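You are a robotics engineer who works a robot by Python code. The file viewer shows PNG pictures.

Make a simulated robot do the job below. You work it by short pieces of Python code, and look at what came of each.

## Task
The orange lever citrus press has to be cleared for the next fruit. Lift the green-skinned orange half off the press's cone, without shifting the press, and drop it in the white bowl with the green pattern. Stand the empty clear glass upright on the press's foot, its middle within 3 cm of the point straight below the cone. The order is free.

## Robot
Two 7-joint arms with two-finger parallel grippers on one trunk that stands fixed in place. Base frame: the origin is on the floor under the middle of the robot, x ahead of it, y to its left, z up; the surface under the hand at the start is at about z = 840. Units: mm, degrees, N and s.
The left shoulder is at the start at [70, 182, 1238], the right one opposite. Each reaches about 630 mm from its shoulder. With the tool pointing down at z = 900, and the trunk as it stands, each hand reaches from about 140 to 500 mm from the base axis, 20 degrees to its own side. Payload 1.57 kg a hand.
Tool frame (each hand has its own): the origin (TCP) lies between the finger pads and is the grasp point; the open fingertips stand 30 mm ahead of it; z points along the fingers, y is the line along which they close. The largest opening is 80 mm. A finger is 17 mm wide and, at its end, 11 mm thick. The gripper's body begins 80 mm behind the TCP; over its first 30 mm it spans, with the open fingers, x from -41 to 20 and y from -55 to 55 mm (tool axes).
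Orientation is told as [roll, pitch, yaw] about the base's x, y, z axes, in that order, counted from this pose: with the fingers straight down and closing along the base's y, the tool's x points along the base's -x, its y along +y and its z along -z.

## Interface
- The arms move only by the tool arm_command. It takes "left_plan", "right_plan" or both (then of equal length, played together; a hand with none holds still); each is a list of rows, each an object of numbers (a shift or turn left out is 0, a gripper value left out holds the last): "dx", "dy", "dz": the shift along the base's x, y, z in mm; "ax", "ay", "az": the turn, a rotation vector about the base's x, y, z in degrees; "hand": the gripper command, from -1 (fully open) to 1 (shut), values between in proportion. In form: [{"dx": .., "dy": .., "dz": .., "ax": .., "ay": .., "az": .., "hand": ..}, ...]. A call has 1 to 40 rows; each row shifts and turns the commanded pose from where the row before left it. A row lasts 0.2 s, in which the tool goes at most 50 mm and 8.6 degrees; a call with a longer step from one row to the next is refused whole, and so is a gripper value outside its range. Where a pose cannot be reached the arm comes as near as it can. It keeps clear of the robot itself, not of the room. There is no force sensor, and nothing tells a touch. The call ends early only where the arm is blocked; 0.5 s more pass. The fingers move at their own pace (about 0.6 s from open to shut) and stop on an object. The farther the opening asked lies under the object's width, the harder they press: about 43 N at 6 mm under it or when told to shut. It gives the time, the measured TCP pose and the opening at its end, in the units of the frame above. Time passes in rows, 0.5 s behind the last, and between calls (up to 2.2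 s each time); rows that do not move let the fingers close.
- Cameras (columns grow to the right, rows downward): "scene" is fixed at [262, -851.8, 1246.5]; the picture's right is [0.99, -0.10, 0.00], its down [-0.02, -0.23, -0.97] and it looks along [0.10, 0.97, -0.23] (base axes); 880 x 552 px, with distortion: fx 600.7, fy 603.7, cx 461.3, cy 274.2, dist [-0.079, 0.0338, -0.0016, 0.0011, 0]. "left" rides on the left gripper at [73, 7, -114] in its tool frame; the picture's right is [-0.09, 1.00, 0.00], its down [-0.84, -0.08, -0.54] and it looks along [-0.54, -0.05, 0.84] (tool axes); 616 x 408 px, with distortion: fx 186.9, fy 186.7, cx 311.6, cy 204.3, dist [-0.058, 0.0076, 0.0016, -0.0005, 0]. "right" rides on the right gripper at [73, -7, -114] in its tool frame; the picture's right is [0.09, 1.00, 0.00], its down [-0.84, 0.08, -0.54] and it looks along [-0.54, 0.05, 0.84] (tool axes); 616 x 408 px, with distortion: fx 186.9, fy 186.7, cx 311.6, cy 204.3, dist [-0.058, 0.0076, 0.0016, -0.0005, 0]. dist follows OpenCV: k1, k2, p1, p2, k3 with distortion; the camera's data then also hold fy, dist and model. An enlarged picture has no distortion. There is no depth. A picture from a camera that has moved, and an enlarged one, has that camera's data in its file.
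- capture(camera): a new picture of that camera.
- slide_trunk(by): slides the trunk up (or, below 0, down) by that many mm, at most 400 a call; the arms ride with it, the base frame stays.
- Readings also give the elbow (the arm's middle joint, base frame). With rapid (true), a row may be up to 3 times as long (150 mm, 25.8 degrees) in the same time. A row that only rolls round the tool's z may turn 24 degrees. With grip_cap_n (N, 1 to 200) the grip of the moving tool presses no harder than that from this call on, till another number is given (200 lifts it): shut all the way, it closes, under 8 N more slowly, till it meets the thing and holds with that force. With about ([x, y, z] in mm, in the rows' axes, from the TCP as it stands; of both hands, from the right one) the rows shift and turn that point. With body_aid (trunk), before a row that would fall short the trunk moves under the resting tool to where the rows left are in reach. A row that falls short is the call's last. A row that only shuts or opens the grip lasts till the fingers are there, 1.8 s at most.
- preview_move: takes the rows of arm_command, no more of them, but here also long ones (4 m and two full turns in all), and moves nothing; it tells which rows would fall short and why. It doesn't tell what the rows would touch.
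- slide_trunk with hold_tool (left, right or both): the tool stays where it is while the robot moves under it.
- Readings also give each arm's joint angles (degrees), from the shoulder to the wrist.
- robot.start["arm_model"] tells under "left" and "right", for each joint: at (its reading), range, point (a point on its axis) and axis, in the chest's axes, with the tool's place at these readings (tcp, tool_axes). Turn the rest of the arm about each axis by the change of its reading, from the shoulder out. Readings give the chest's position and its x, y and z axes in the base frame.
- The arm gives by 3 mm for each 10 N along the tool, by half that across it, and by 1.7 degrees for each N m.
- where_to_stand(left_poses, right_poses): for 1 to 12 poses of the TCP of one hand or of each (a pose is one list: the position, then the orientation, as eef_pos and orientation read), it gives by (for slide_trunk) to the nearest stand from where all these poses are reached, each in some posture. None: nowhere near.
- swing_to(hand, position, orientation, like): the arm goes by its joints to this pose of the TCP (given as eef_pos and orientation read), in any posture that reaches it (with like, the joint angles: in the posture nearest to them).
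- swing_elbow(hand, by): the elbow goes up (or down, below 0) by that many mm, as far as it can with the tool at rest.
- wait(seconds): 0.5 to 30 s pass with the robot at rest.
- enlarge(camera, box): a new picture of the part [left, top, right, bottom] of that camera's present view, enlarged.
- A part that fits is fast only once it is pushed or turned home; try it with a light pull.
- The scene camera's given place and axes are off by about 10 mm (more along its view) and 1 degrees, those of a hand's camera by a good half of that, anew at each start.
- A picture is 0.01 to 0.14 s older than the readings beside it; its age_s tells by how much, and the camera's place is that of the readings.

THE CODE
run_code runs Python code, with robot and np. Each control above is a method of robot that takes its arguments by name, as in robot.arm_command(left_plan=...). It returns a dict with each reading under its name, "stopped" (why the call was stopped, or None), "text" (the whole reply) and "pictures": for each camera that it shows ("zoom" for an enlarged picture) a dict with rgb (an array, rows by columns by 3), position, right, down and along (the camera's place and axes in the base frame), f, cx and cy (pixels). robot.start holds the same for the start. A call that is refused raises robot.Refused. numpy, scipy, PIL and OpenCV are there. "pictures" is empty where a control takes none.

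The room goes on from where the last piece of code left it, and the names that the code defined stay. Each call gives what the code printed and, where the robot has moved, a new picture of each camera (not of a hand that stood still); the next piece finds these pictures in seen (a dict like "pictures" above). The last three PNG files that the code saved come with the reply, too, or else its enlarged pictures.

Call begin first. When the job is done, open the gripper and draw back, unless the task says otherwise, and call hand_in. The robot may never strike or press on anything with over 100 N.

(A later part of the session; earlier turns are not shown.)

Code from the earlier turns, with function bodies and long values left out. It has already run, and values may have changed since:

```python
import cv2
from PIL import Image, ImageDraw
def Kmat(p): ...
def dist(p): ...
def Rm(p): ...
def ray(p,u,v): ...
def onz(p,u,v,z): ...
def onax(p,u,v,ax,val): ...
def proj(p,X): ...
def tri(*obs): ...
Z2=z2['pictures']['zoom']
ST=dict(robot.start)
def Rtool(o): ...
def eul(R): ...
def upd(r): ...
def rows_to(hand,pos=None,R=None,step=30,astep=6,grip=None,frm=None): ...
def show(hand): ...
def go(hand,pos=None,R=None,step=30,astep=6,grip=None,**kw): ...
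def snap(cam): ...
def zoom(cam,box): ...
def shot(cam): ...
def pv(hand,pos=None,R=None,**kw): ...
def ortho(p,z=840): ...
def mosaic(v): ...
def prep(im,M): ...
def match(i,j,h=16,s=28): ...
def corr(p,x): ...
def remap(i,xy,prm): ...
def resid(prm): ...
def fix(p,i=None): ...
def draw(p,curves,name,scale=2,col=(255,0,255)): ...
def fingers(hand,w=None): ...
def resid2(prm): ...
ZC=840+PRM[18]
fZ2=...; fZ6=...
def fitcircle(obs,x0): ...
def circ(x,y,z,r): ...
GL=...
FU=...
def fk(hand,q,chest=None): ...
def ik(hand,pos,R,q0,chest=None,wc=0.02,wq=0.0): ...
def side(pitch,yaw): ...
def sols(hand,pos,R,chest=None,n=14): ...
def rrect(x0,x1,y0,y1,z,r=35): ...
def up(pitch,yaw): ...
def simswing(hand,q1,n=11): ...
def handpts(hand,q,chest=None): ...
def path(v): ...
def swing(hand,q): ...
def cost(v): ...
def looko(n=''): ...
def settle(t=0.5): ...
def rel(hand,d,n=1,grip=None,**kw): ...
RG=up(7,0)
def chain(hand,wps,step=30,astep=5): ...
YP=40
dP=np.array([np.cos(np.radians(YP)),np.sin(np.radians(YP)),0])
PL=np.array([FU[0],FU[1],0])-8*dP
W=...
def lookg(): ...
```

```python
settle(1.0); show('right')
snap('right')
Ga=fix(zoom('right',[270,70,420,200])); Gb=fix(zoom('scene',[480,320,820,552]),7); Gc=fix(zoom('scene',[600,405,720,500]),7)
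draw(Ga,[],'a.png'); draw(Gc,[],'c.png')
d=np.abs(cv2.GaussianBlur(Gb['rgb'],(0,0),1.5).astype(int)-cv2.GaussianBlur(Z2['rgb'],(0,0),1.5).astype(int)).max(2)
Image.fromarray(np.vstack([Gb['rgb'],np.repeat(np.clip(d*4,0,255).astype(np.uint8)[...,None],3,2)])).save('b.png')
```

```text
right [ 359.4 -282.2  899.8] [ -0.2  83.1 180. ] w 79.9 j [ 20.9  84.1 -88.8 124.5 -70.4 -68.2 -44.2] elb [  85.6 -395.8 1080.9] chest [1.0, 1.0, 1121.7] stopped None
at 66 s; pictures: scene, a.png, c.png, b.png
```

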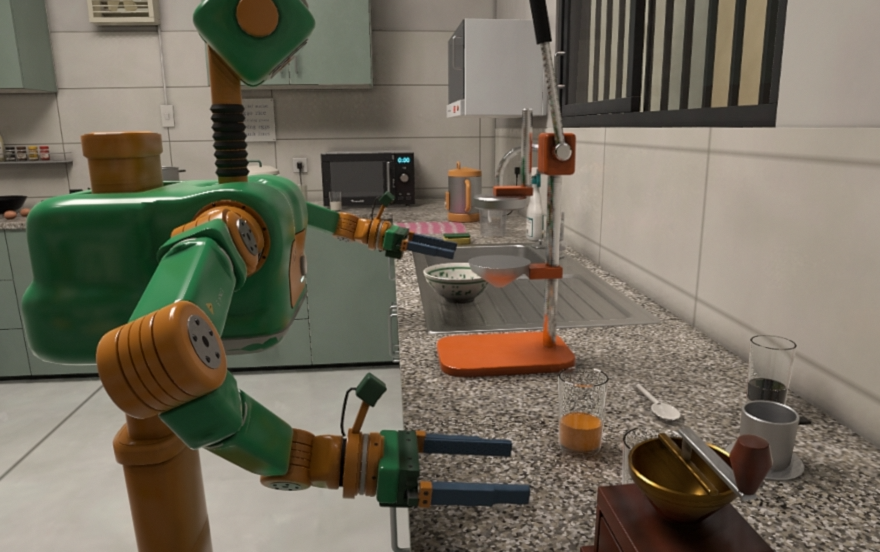

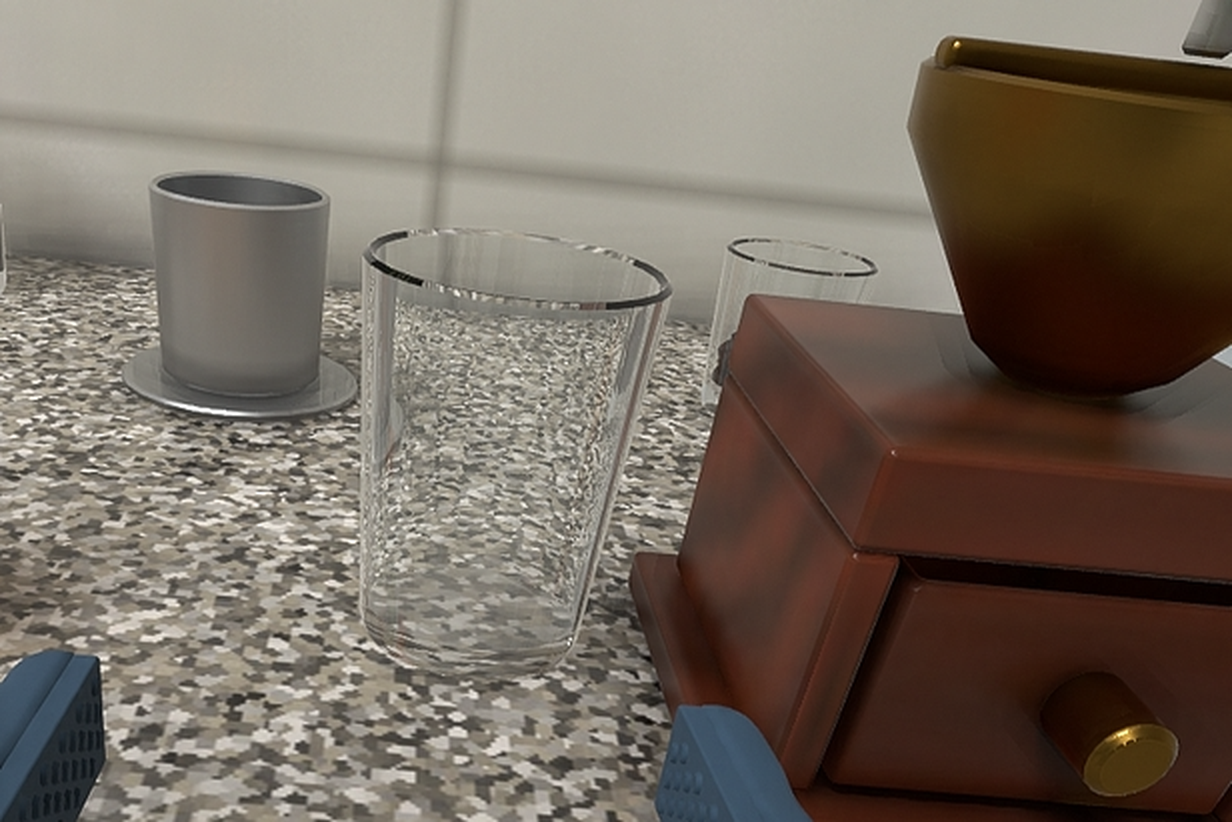

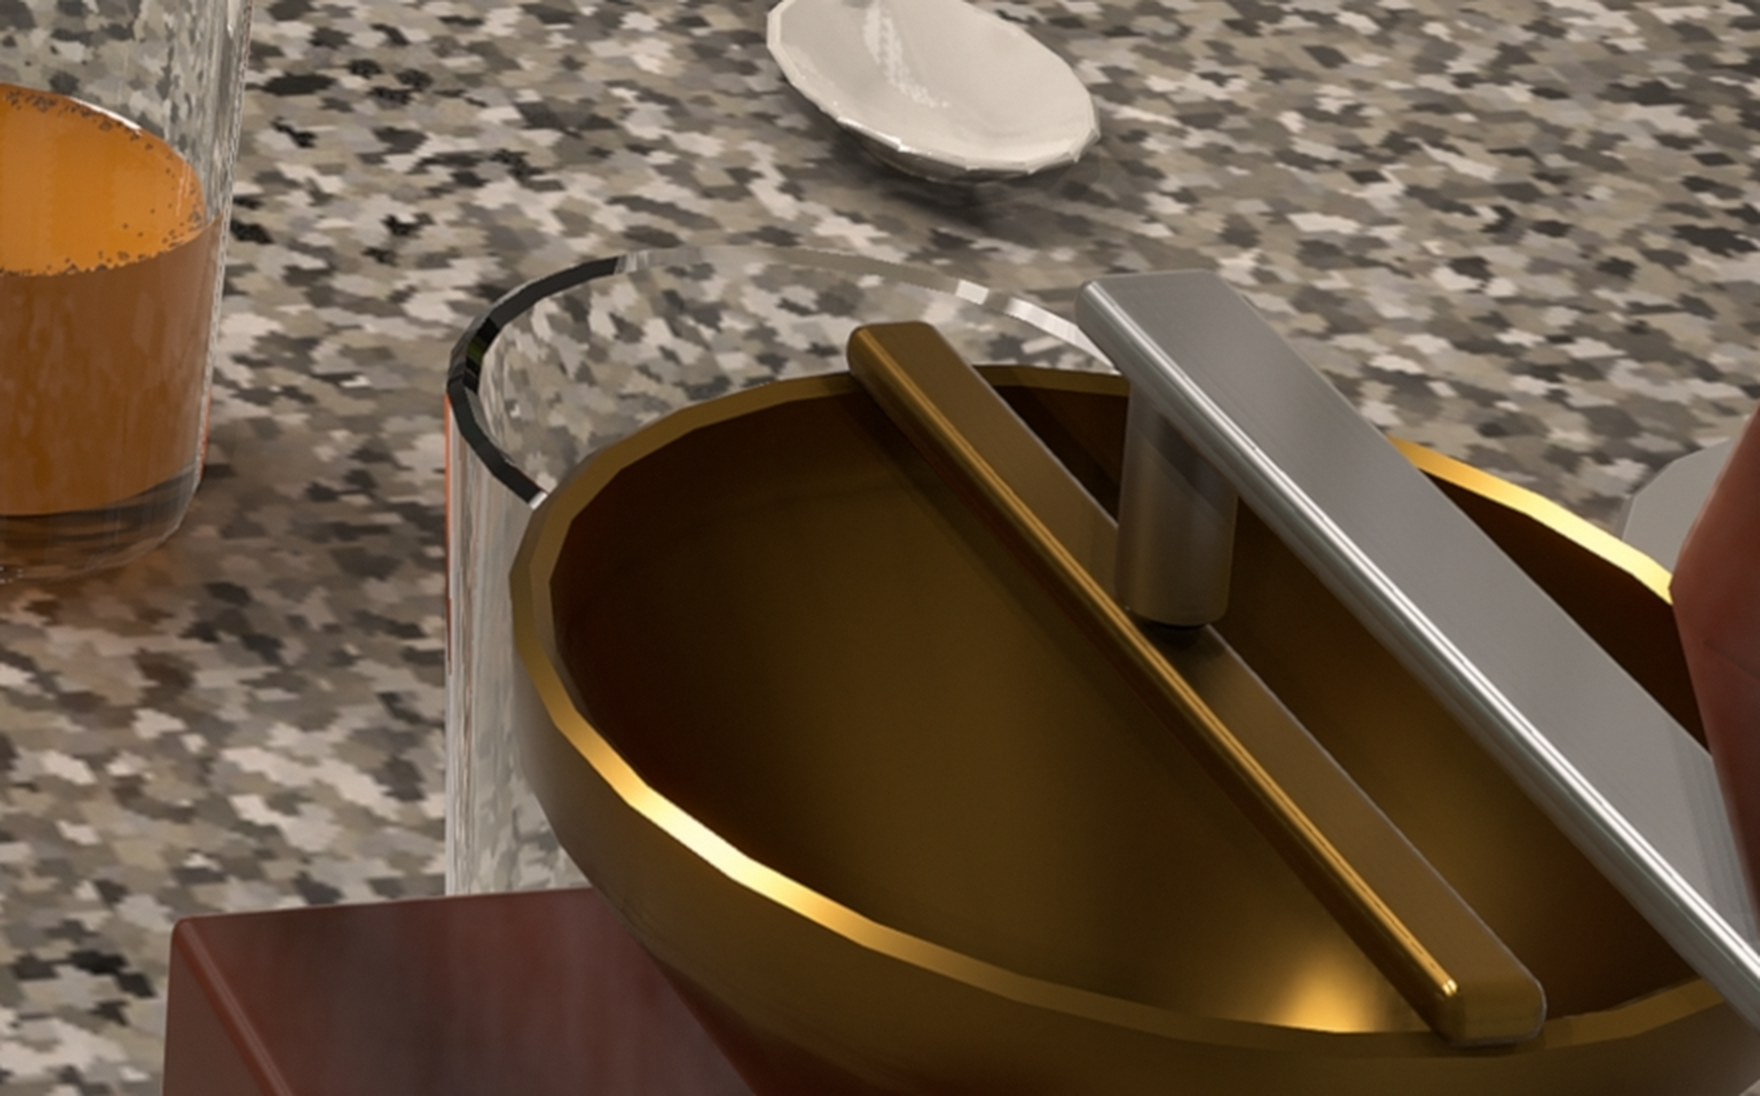

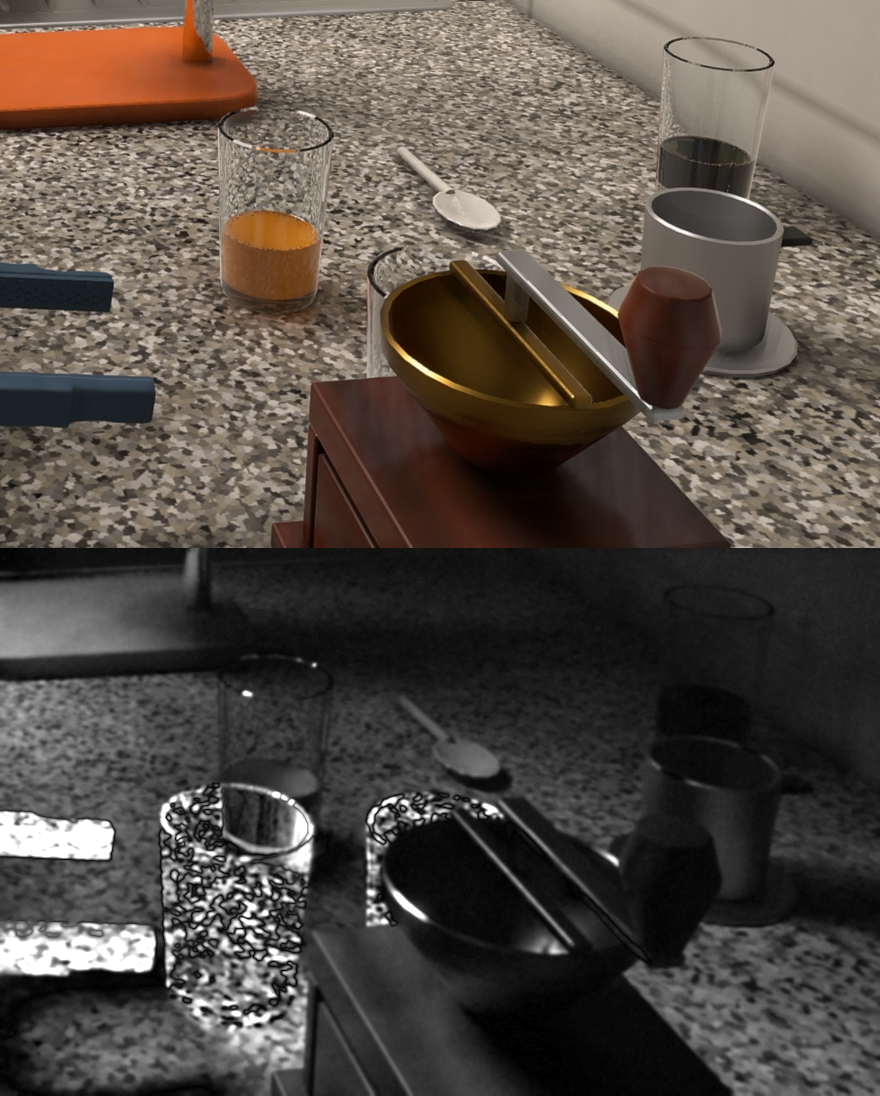

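```python
GL0=GL.copy()
h=lambda L:[(u/2,v/2) for u,v in L]
GL=fitcircle([(Ga,h([(362,256),(673,293),(460,228),(590,311),(420,286),(600,246)])),(Gc,h([(447,385),(480,318),(620,255),(720,247),(980,284),(530,505)]))],[528,-300,930,34.5])
print('mill corner front top',tri((Ga,889/2,450/2),(Gc,178/2,920/2)))
print('mill corner back top',onz(Ga,748/2,295/2,tri((Ga,889/2,450/2),(Gc,178/2,920/2))[0][2]))
print('mill base back',onz(Ga,634/2,553/2,ZC+10))
print('bar end',tri((Ga,950/2,38/2),(Gc,888/2,325/2)))
JG=fitcircle([(fZ2,[(218,126),(333,135),(268,108),(282,153)]),(fZ6,[(399,206),(472,226),(428,190),(443,243)])],[500,-148,940,30])
settle(1.0); snap('right'); Ga2=fix(zoom('right',[270,70,420,200])); Gc2=fix(zoom('scene',[600,405,720,500]),7)
draw(Ga2,[circ(*GL),circ(GL[0],GL[1],ZC,30)],'a.png'); draw(Gc2,[circ(*GL)],'c.png',scale=1)
```

```text
fit [ 527.9 -307.6  931.6   34.1] rms 0.6183229126151236
mill corner front top (array([ 445.8, -365.6,  925.3]), [1.1, 1.1])
mill corner back top [ 555.6 -366.5  925.3]
mill base back [ 573.  -357.8  849.4]
bar end (array([ 498.8, -373.7,  979.6]), [0.7, 0.7])
fit [ 499.4 -148.9  938.2   31.2] rms 0.17229217183725773
at 67 s; pictures: scene, a.png, c.png
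```

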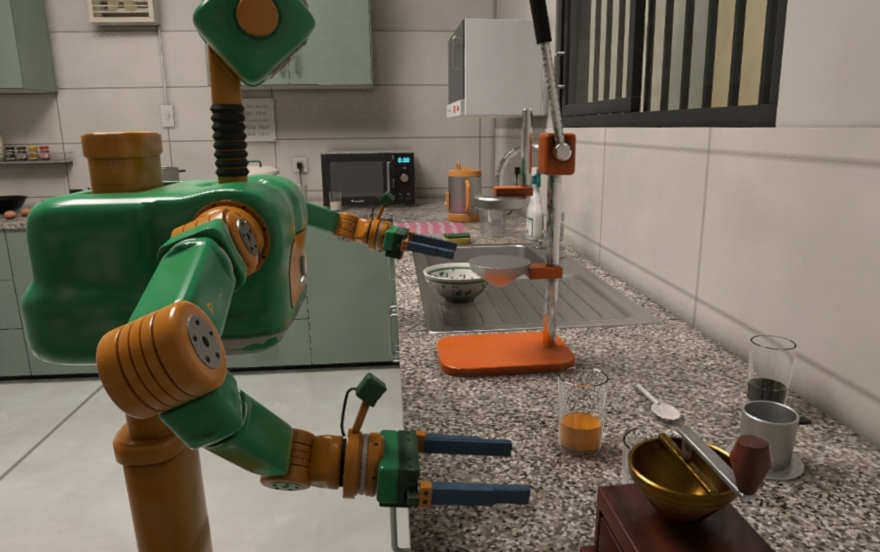

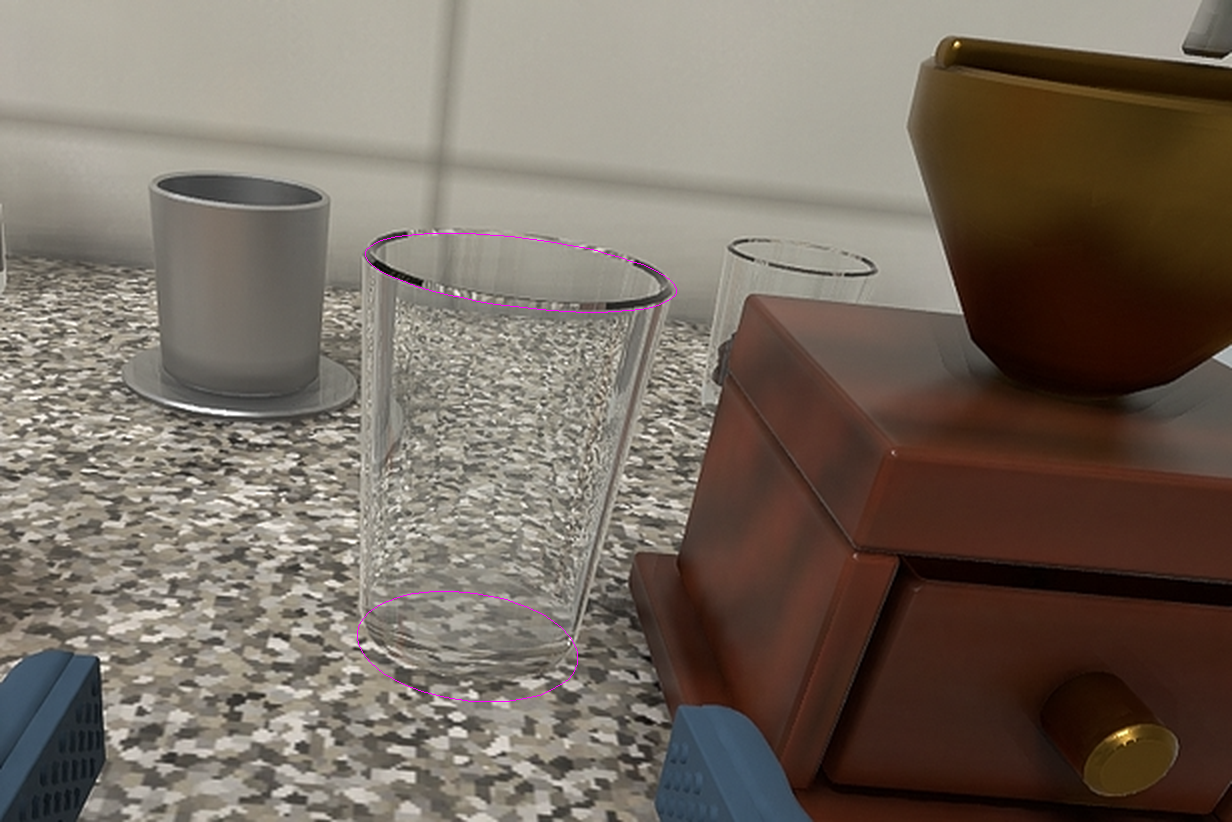

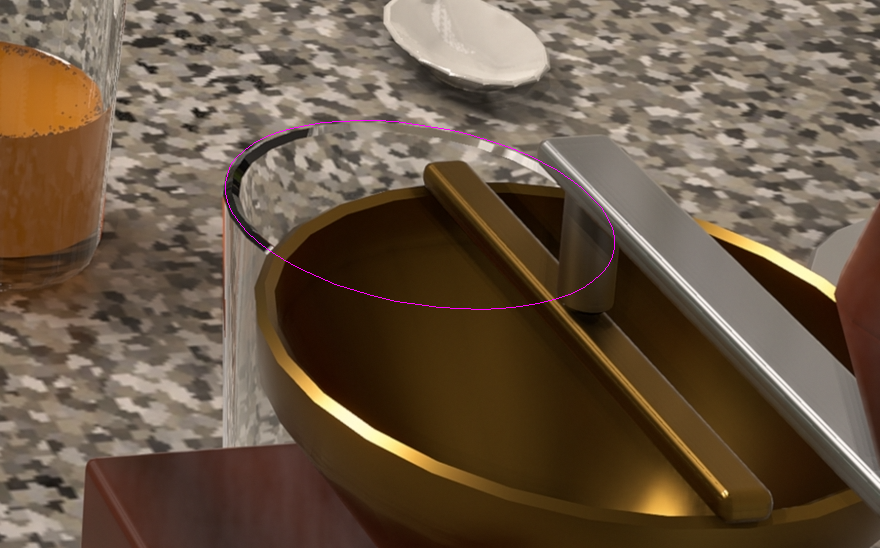

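```python
GL=np.array([528.5,-306.5,930.,34.3]); CG=np.array([GL[0],GL[1],0])
YG=-12; dG=np.array([np.cos(np.radians(YG)),np.sin(np.radians(YG)),0]); RG=up(7,YG)
if pv('right',CG-130*dG+[0,0,900],RG,step=12,astep=3): go('right',CG-130*dG+[0,0,900],RG,step=12,astep=3,grip=-0.9)
if pv('right',CG-85*dG+[0,0,900],RG,step=10): go('right',CG-85*dG+[0,0,900],RG,step=10)
settle(); show('right')
def lookg():
    snap('right'); a=fix(zoom('right',[220,90,420,260])); b=fix(zoom('scene',[500,390,700,552]),7)
    cur=[circ(*GL),circ(GL[0],GL[1],ZC,30)]+fingers('right')
    draw(a,cur,'a.png');draw(b,cur,'b.png',scale=1); return a,b
Ga,Gb=lookg()
```

```text
every row is in reach
right [ 401.3 -280.5  899.6] [  1.9  83.  169.6] w 75.9 j [ 26.2  71.  -82.5 122.9 -51.1 -75.5 -60.9] elb [ 112.8 -383.6 1039.3] chest [1.4, 1.2, 1121.7] stopped None
every row is in reach
right [ 445.8 -287.5  898.4] [ -1.6  83.  166.2] w 75.9 j [ 31.8  67.  -78.7 113.5 -45.3 -66.5 -61.7] elb [ 129.9 -373.4 1034. ] chest [1.7, 0.9, 1123.1] stopped None
right [ 445.6 -287.5  898.4] [ -1.6  83.  166.2] w 75.9 j [ 31.8  67.  -78.7 113.5 -45.2 -66.5 -61.7] elb [ 129.9 -373.4 1034. ] chest [1.5, 1.0, 1123.1] stopped None
at 70 s; pictures: scene, right, a.png, b.png
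```

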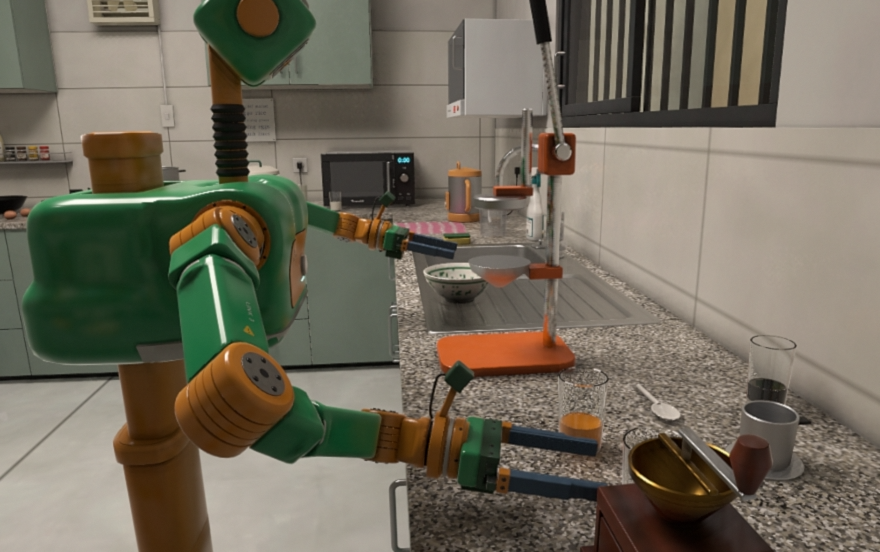

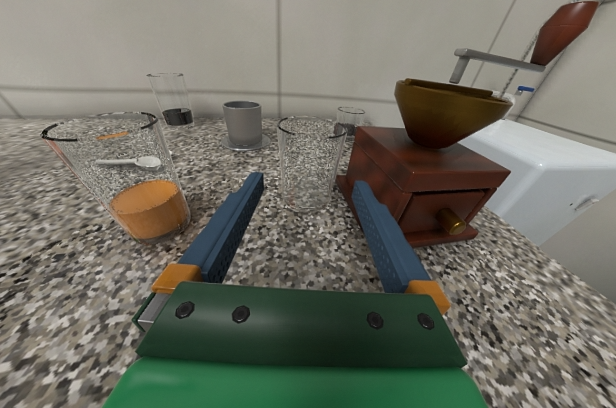

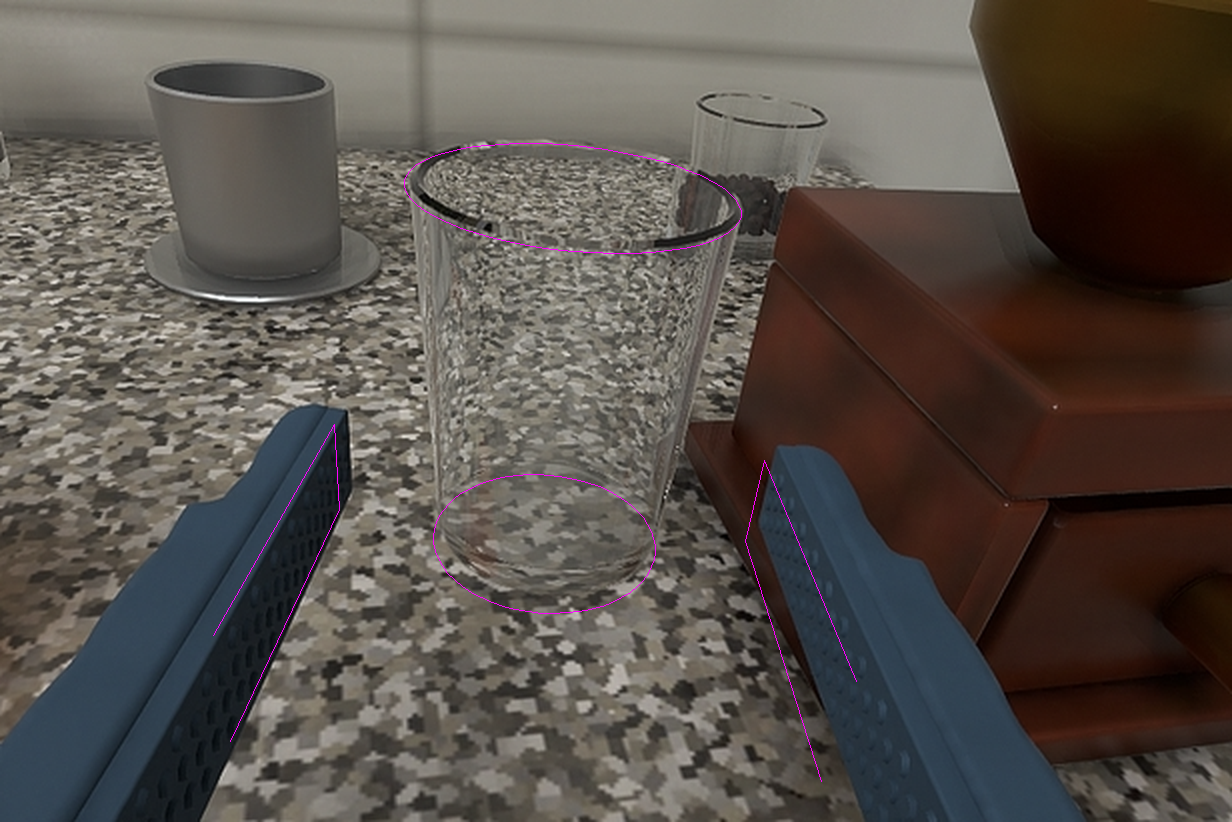

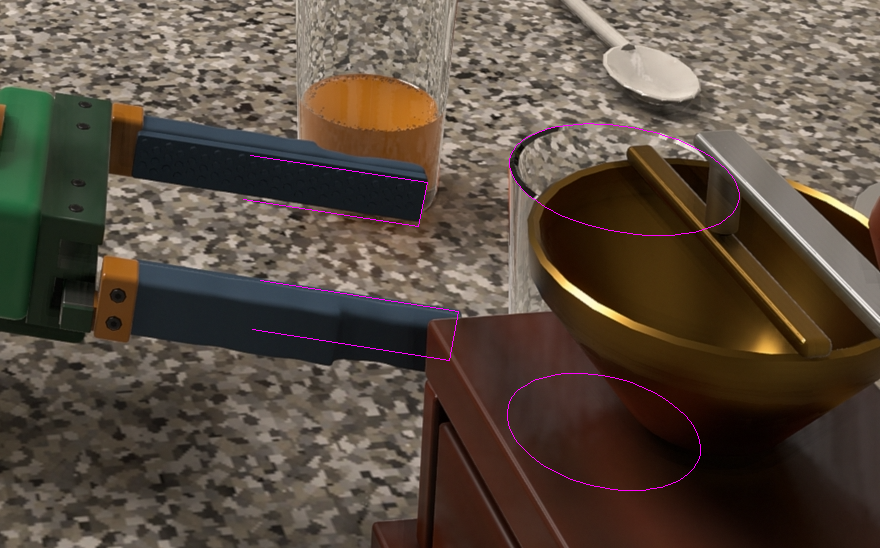

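```python
rel('right',45*dG+[0,0.5,0],6); settle(); show('right')
Ga,Gb=lookg()
```

```text
right [ 489.5 -299.   900. ] [ -1.7  83.  165.9] w 75.9 j [ 36.9  61.8 -76.1 101.6 -42.  -57.4 -62.1] elb [ 149.6 -365.  1025.4] chest [1.8, 1.0, 1123.1] stopped None
right [ 489.9 -297.1  899.6] [ -1.7  83.  166.2] w 75.9 j [ 36.9  61.7 -76.1 101.8 -41.9 -57.6 -62.2] elb [ 149.6 -365.  1025.4] chest [1.7, 1.0, 1123.1] stopped None
at 73 s; pictures: scene, right, a.png, b.png
```

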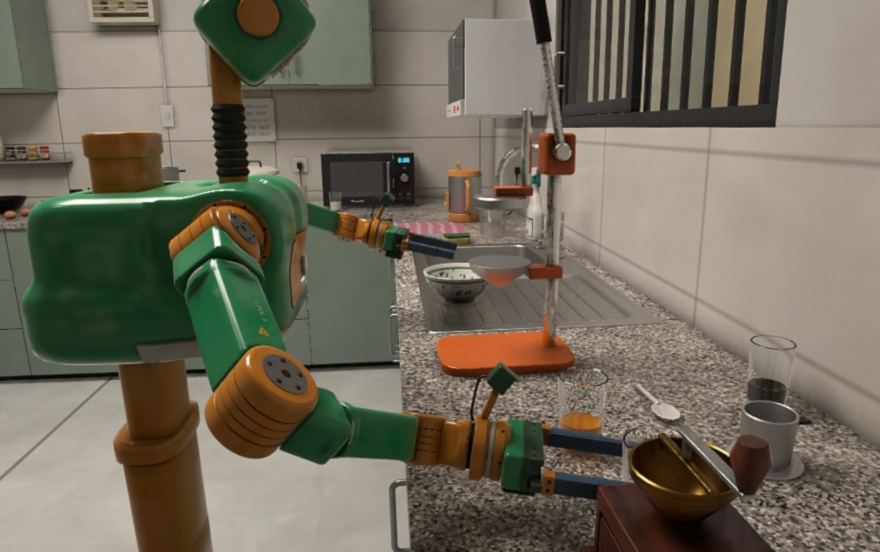

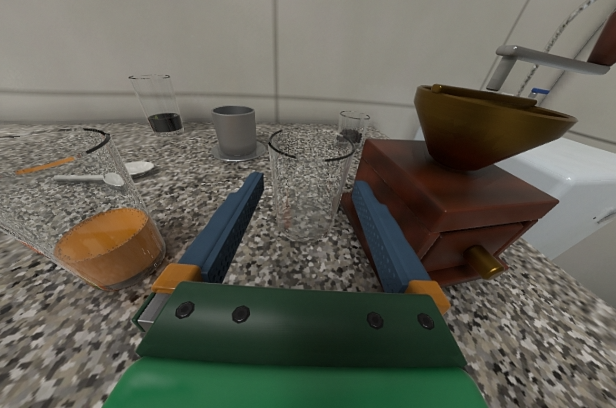

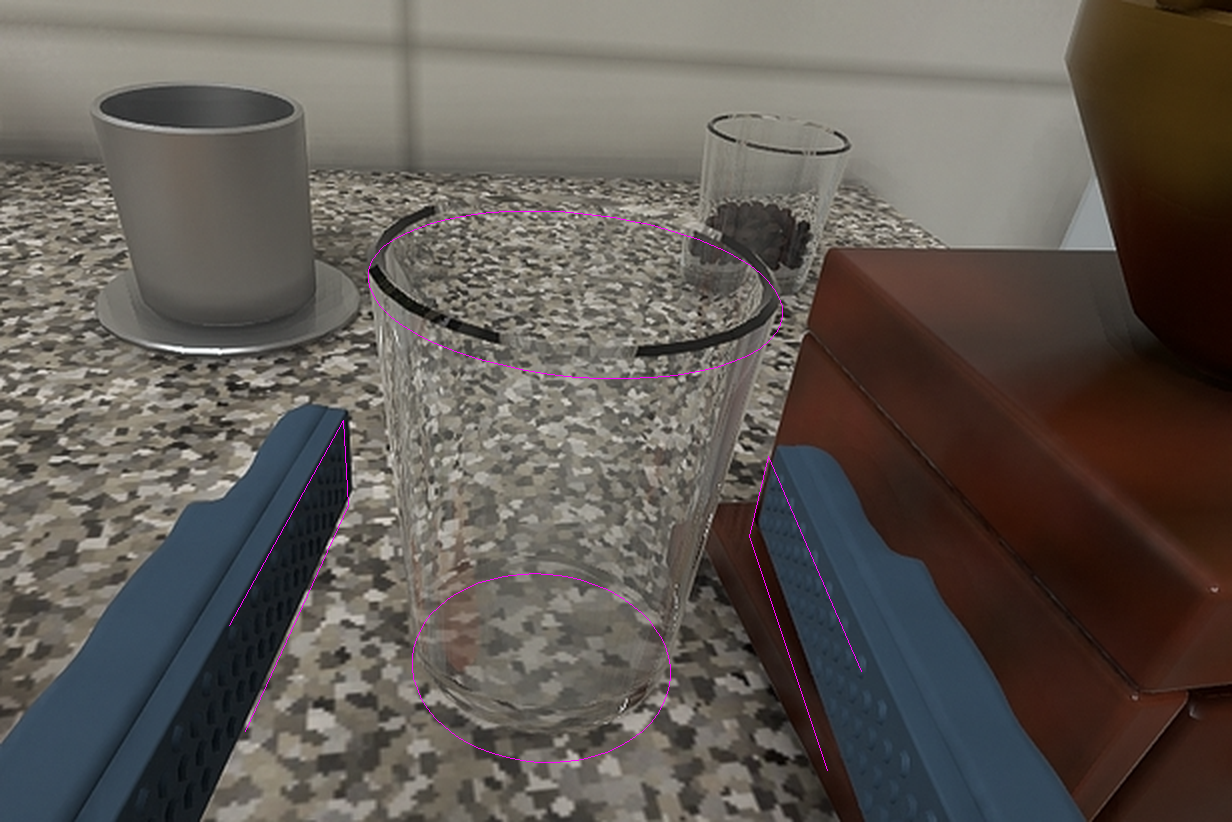

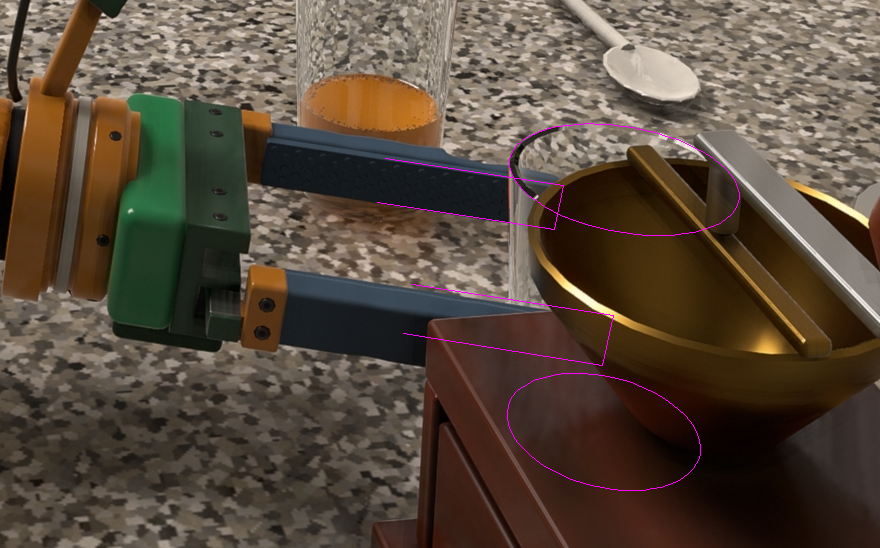

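```python
rel('right',28*dG,5); settle(); show('right')
snap('right'); a=zoom('right',[200,110,440,300])
```

```text
right [ 516.8 -303.4  899.3] [ -1.7  83.  166.1] w 75.9 j [ 40.   58.  -75.   93.5 -40.8 -52.  -62.3] elb [ 160.  -356.  1021.8] chest [1.9, 1.0, 1123.1] stopped None
right [ 516.6 -303.3  899.4] [ -1.7  83.  166.2] w 75.9 j [ 40.   58.  -75.   93.6 -40.7 -52.  -62.3] elb [ 160.  -356.  1021.8] chest [1.8, 1.0, 1123.1] stopped None
at 74 s; pictures: scene, right, 191_zoom.png
```

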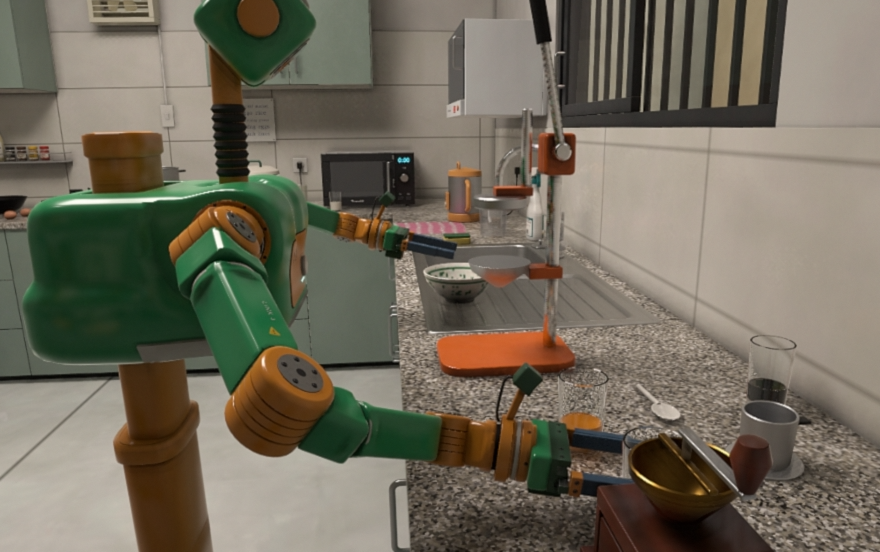

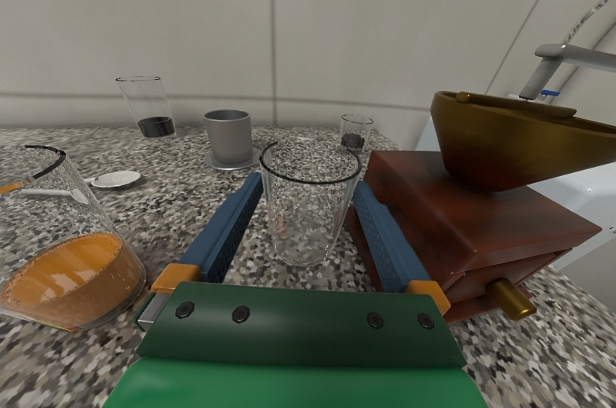

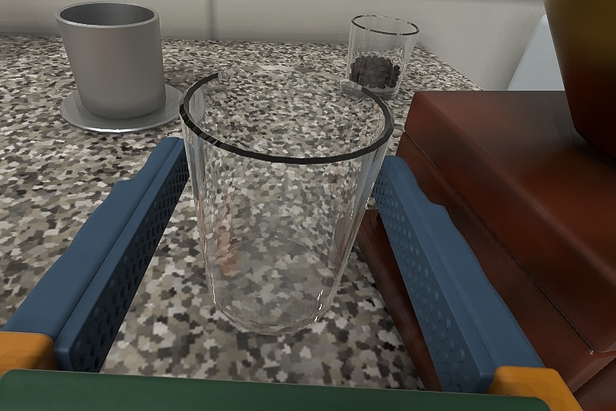

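```python
upd(robot.arm_command(right_plan=[dict(hand=1)]+[{'dz':0}]*4,grip_cap_n=15)); settle(); show('right')
GP=np.array(ST['right_eef_pos']);GR=Rtool(ST['right_orientation'])
snap('right'); H0=zoom('right',[200,110,440,300])
if 60<ST['right_width']<70:
    rel('right',[0,0,10],3); rel('right',[-5,6,20],4); settle(); show('right')
    snap('right'); H1=zoom('right',[200,110,440,300])
```

```text
right [ 517.  -303.9  899.2] [ -0.5  82.9 168. ] w 66.7 j [ 40.1  58.4 -75.   93.4 -41.1 -51.  -62. ] elb [ 160.9 -357.2 1025.9] chest [1.9, 1.2, 1123.1] stopped None
right [ 516.3 -305.2  908.2] [ -0.3  82.8 168.1] w 66.7 j [ 40.9  59.9 -74.6  96.  -38.7 -51.2 -64.2] elb [ 157.3 -359.2 1030.5] chest [2.1, 0.8, 1122.7] stopped None
right [ 511.6 -298.   928.5] [  0.2  82.6 168.6] w 66.7 j [ 42.4  62.5 -73.9 102.6 -34.  -53.7 -69.2] elb [ 153.8 -365.3 1035.2] chest [2.0, 1.0, 1122.7] stopped None
right [ 512.  -297.8  928.5] [  0.1  82.8 168.5] w 66.7 j [ 42.4  62.3 -73.9 102.4 -34.1 -53.7 -69.2] elb [ 155.9 -367.  1038.1] chest [2.1, 0.9, 1122.7] stopped None
at 80 s; pictures: scene, right, 196_zoom.png, 201_zoom.png
```

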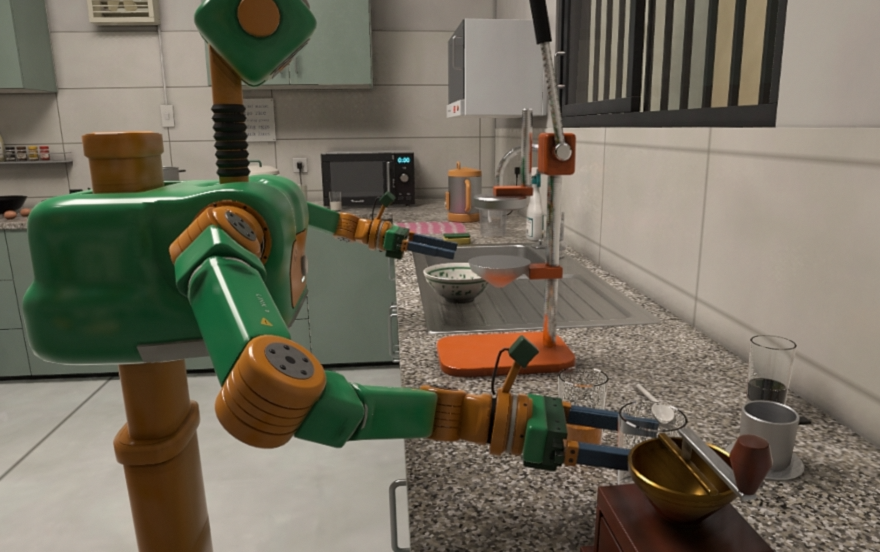

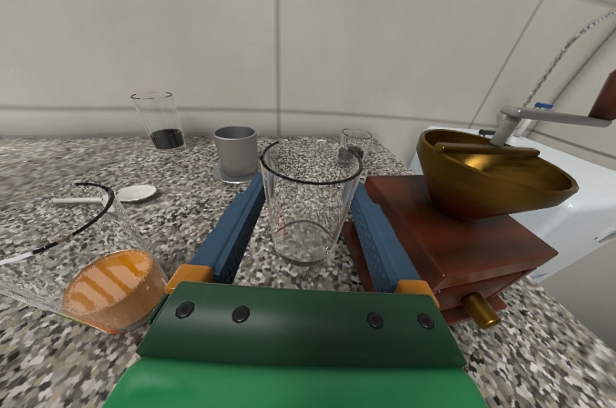

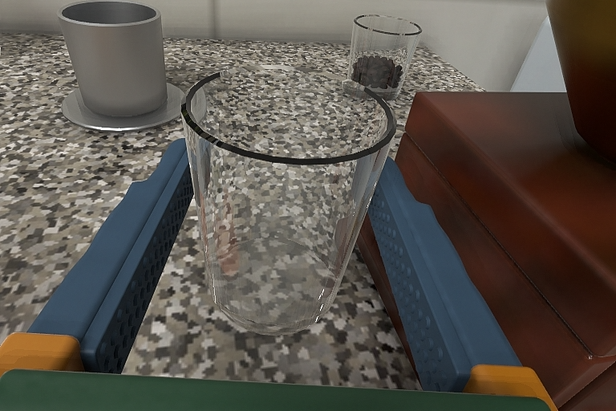

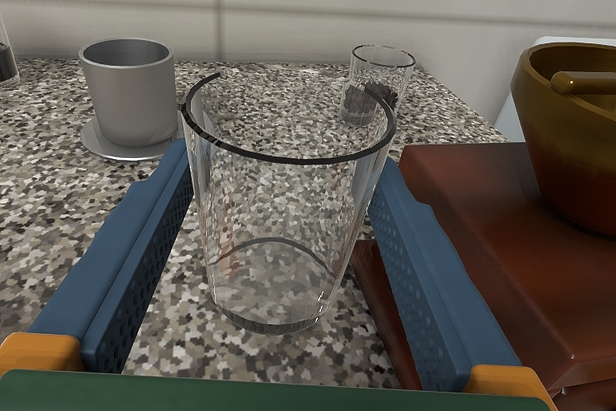

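```python
PL=np.array([FU[0],FU[1],0])-12.5*dP
W=[([390,-272,932],up(7,-8)),([362,-170,932],up(7,12)),([360,-40,932],up(7,32)),(PL-100*dP+[0,0,930],up(7,YP))]
rows=chain('right',W,20,3); print(len(rows))
t=robot.preview_move(right_plan=rows)['text']; print(t)
if t.startswith('every'):
    upd(robot.arm_command(right_plan=rows)); settle(); show('right')
snap('right'); H2=zoom('right',[200,110,440,300]); b=zoom('scene',[400,240,600,400])
```

```text
29
every row is in reach
right [362.3 107.2 932.4] [  -0.7   83.2 -141. ] w 66.7 j [  39.4   18.7  -90.5  116.2  -38.8  -56.5 -101.1] elb [ 202.2 -229.3  955. ] chest [1.4, 2.8, 1120.2] stopped None
at 86 s; pictures: scene, right, 207_zoom.png, 208_zoom.png
```

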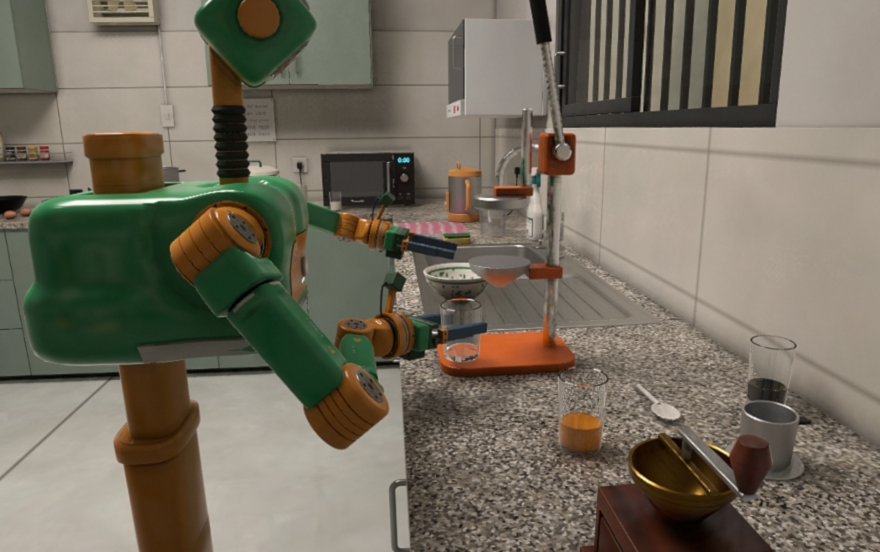

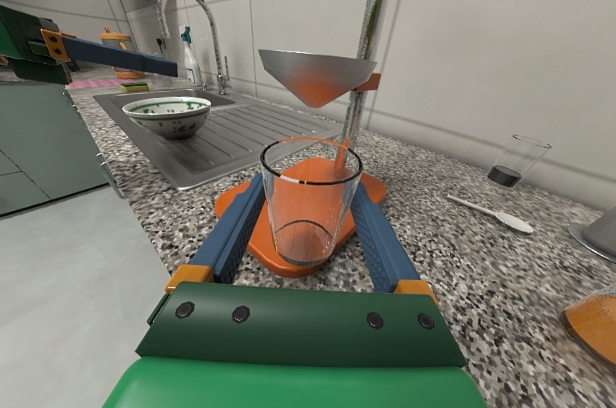

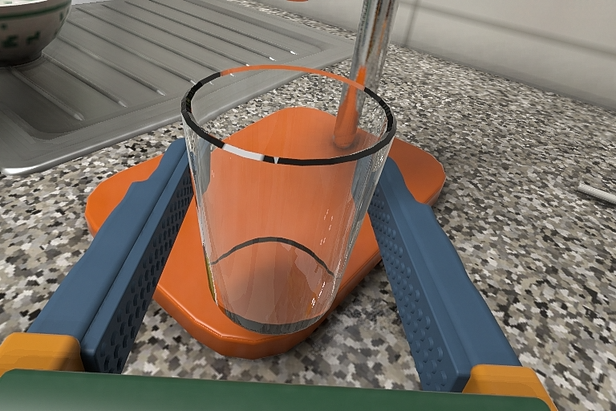

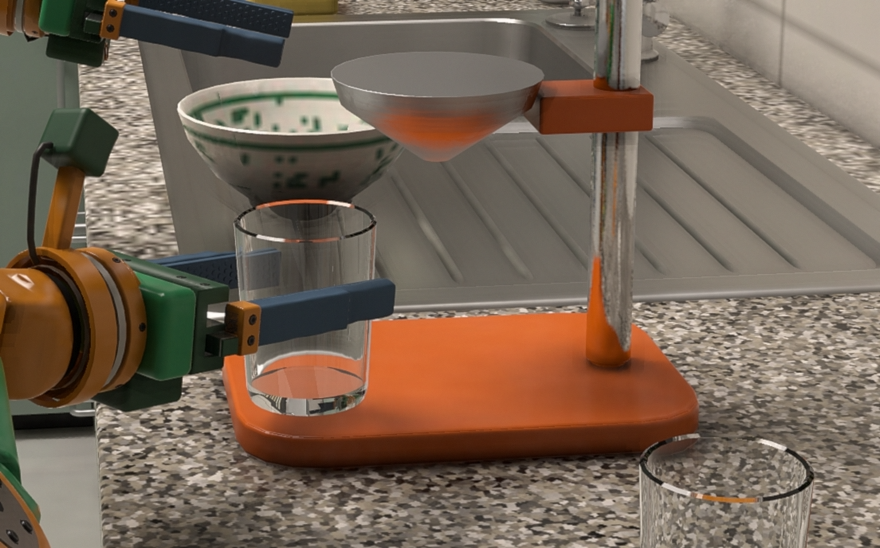

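```python
go('right',PL-90*dP+[0,0,927],up(7,YP),step=6)
if pv('right',PL+[0,0,927],None,step=10): go('right',PL+[0,0,927],None,step=10)
settle(); show('right')
def lookp(zb):
    snap('right'); snap('left')
    a=fix(zoom('right',[200,40,440,300])); b=fix(zoom('scene',[430,260,590,385]),7); c=fix(zoom('left',[390,80,570,280]))
    cur=[circ(FU[0],FU[1],zb+90,34.3),circ(FU[0],FU[1],zb,30),circ(*FU)]
    draw(a,cur,'a.png');draw(b,cur,'b.png');draw(c,cur,'c.png'); return a,b,c
Pa,Pb,Pc=lookp(ST['right_eef_pos'][2]-59.8)
```

```text
right [372.8 114.4 925.7] [  -1.    83.1 -141.1] w 66.7 j [ 39.7  17.1 -90.  112.3 -39.  -54.5 -99.7] elb [ 205.2 -226.9  954.3] chest [1.5, 2.8, 1120.2] stopped None
every row is in reach
right [439.7 169.9 928.2] [  -0.9   83.2 -141.1] w 66.7 j [ 47.1   0.7 -85.2  83.7 -34.6 -42.  -95.3] elb [ 230.5 -162.3  971.3] chest [2.3, 3.7, 1121.2] stopped None
right [439.6 169.7 927.9] [  -0.7   83.1 -141. ] w 66.7 j [ 47.1   0.7 -85.2  83.6 -34.6 -42.  -95.3] elb [ 230.5 -162.3  971.3] chest [2.3, 3.6, 1121.2] stopped None
at 91 s; pictures: scene, right, a.png, b.png, c.png
```

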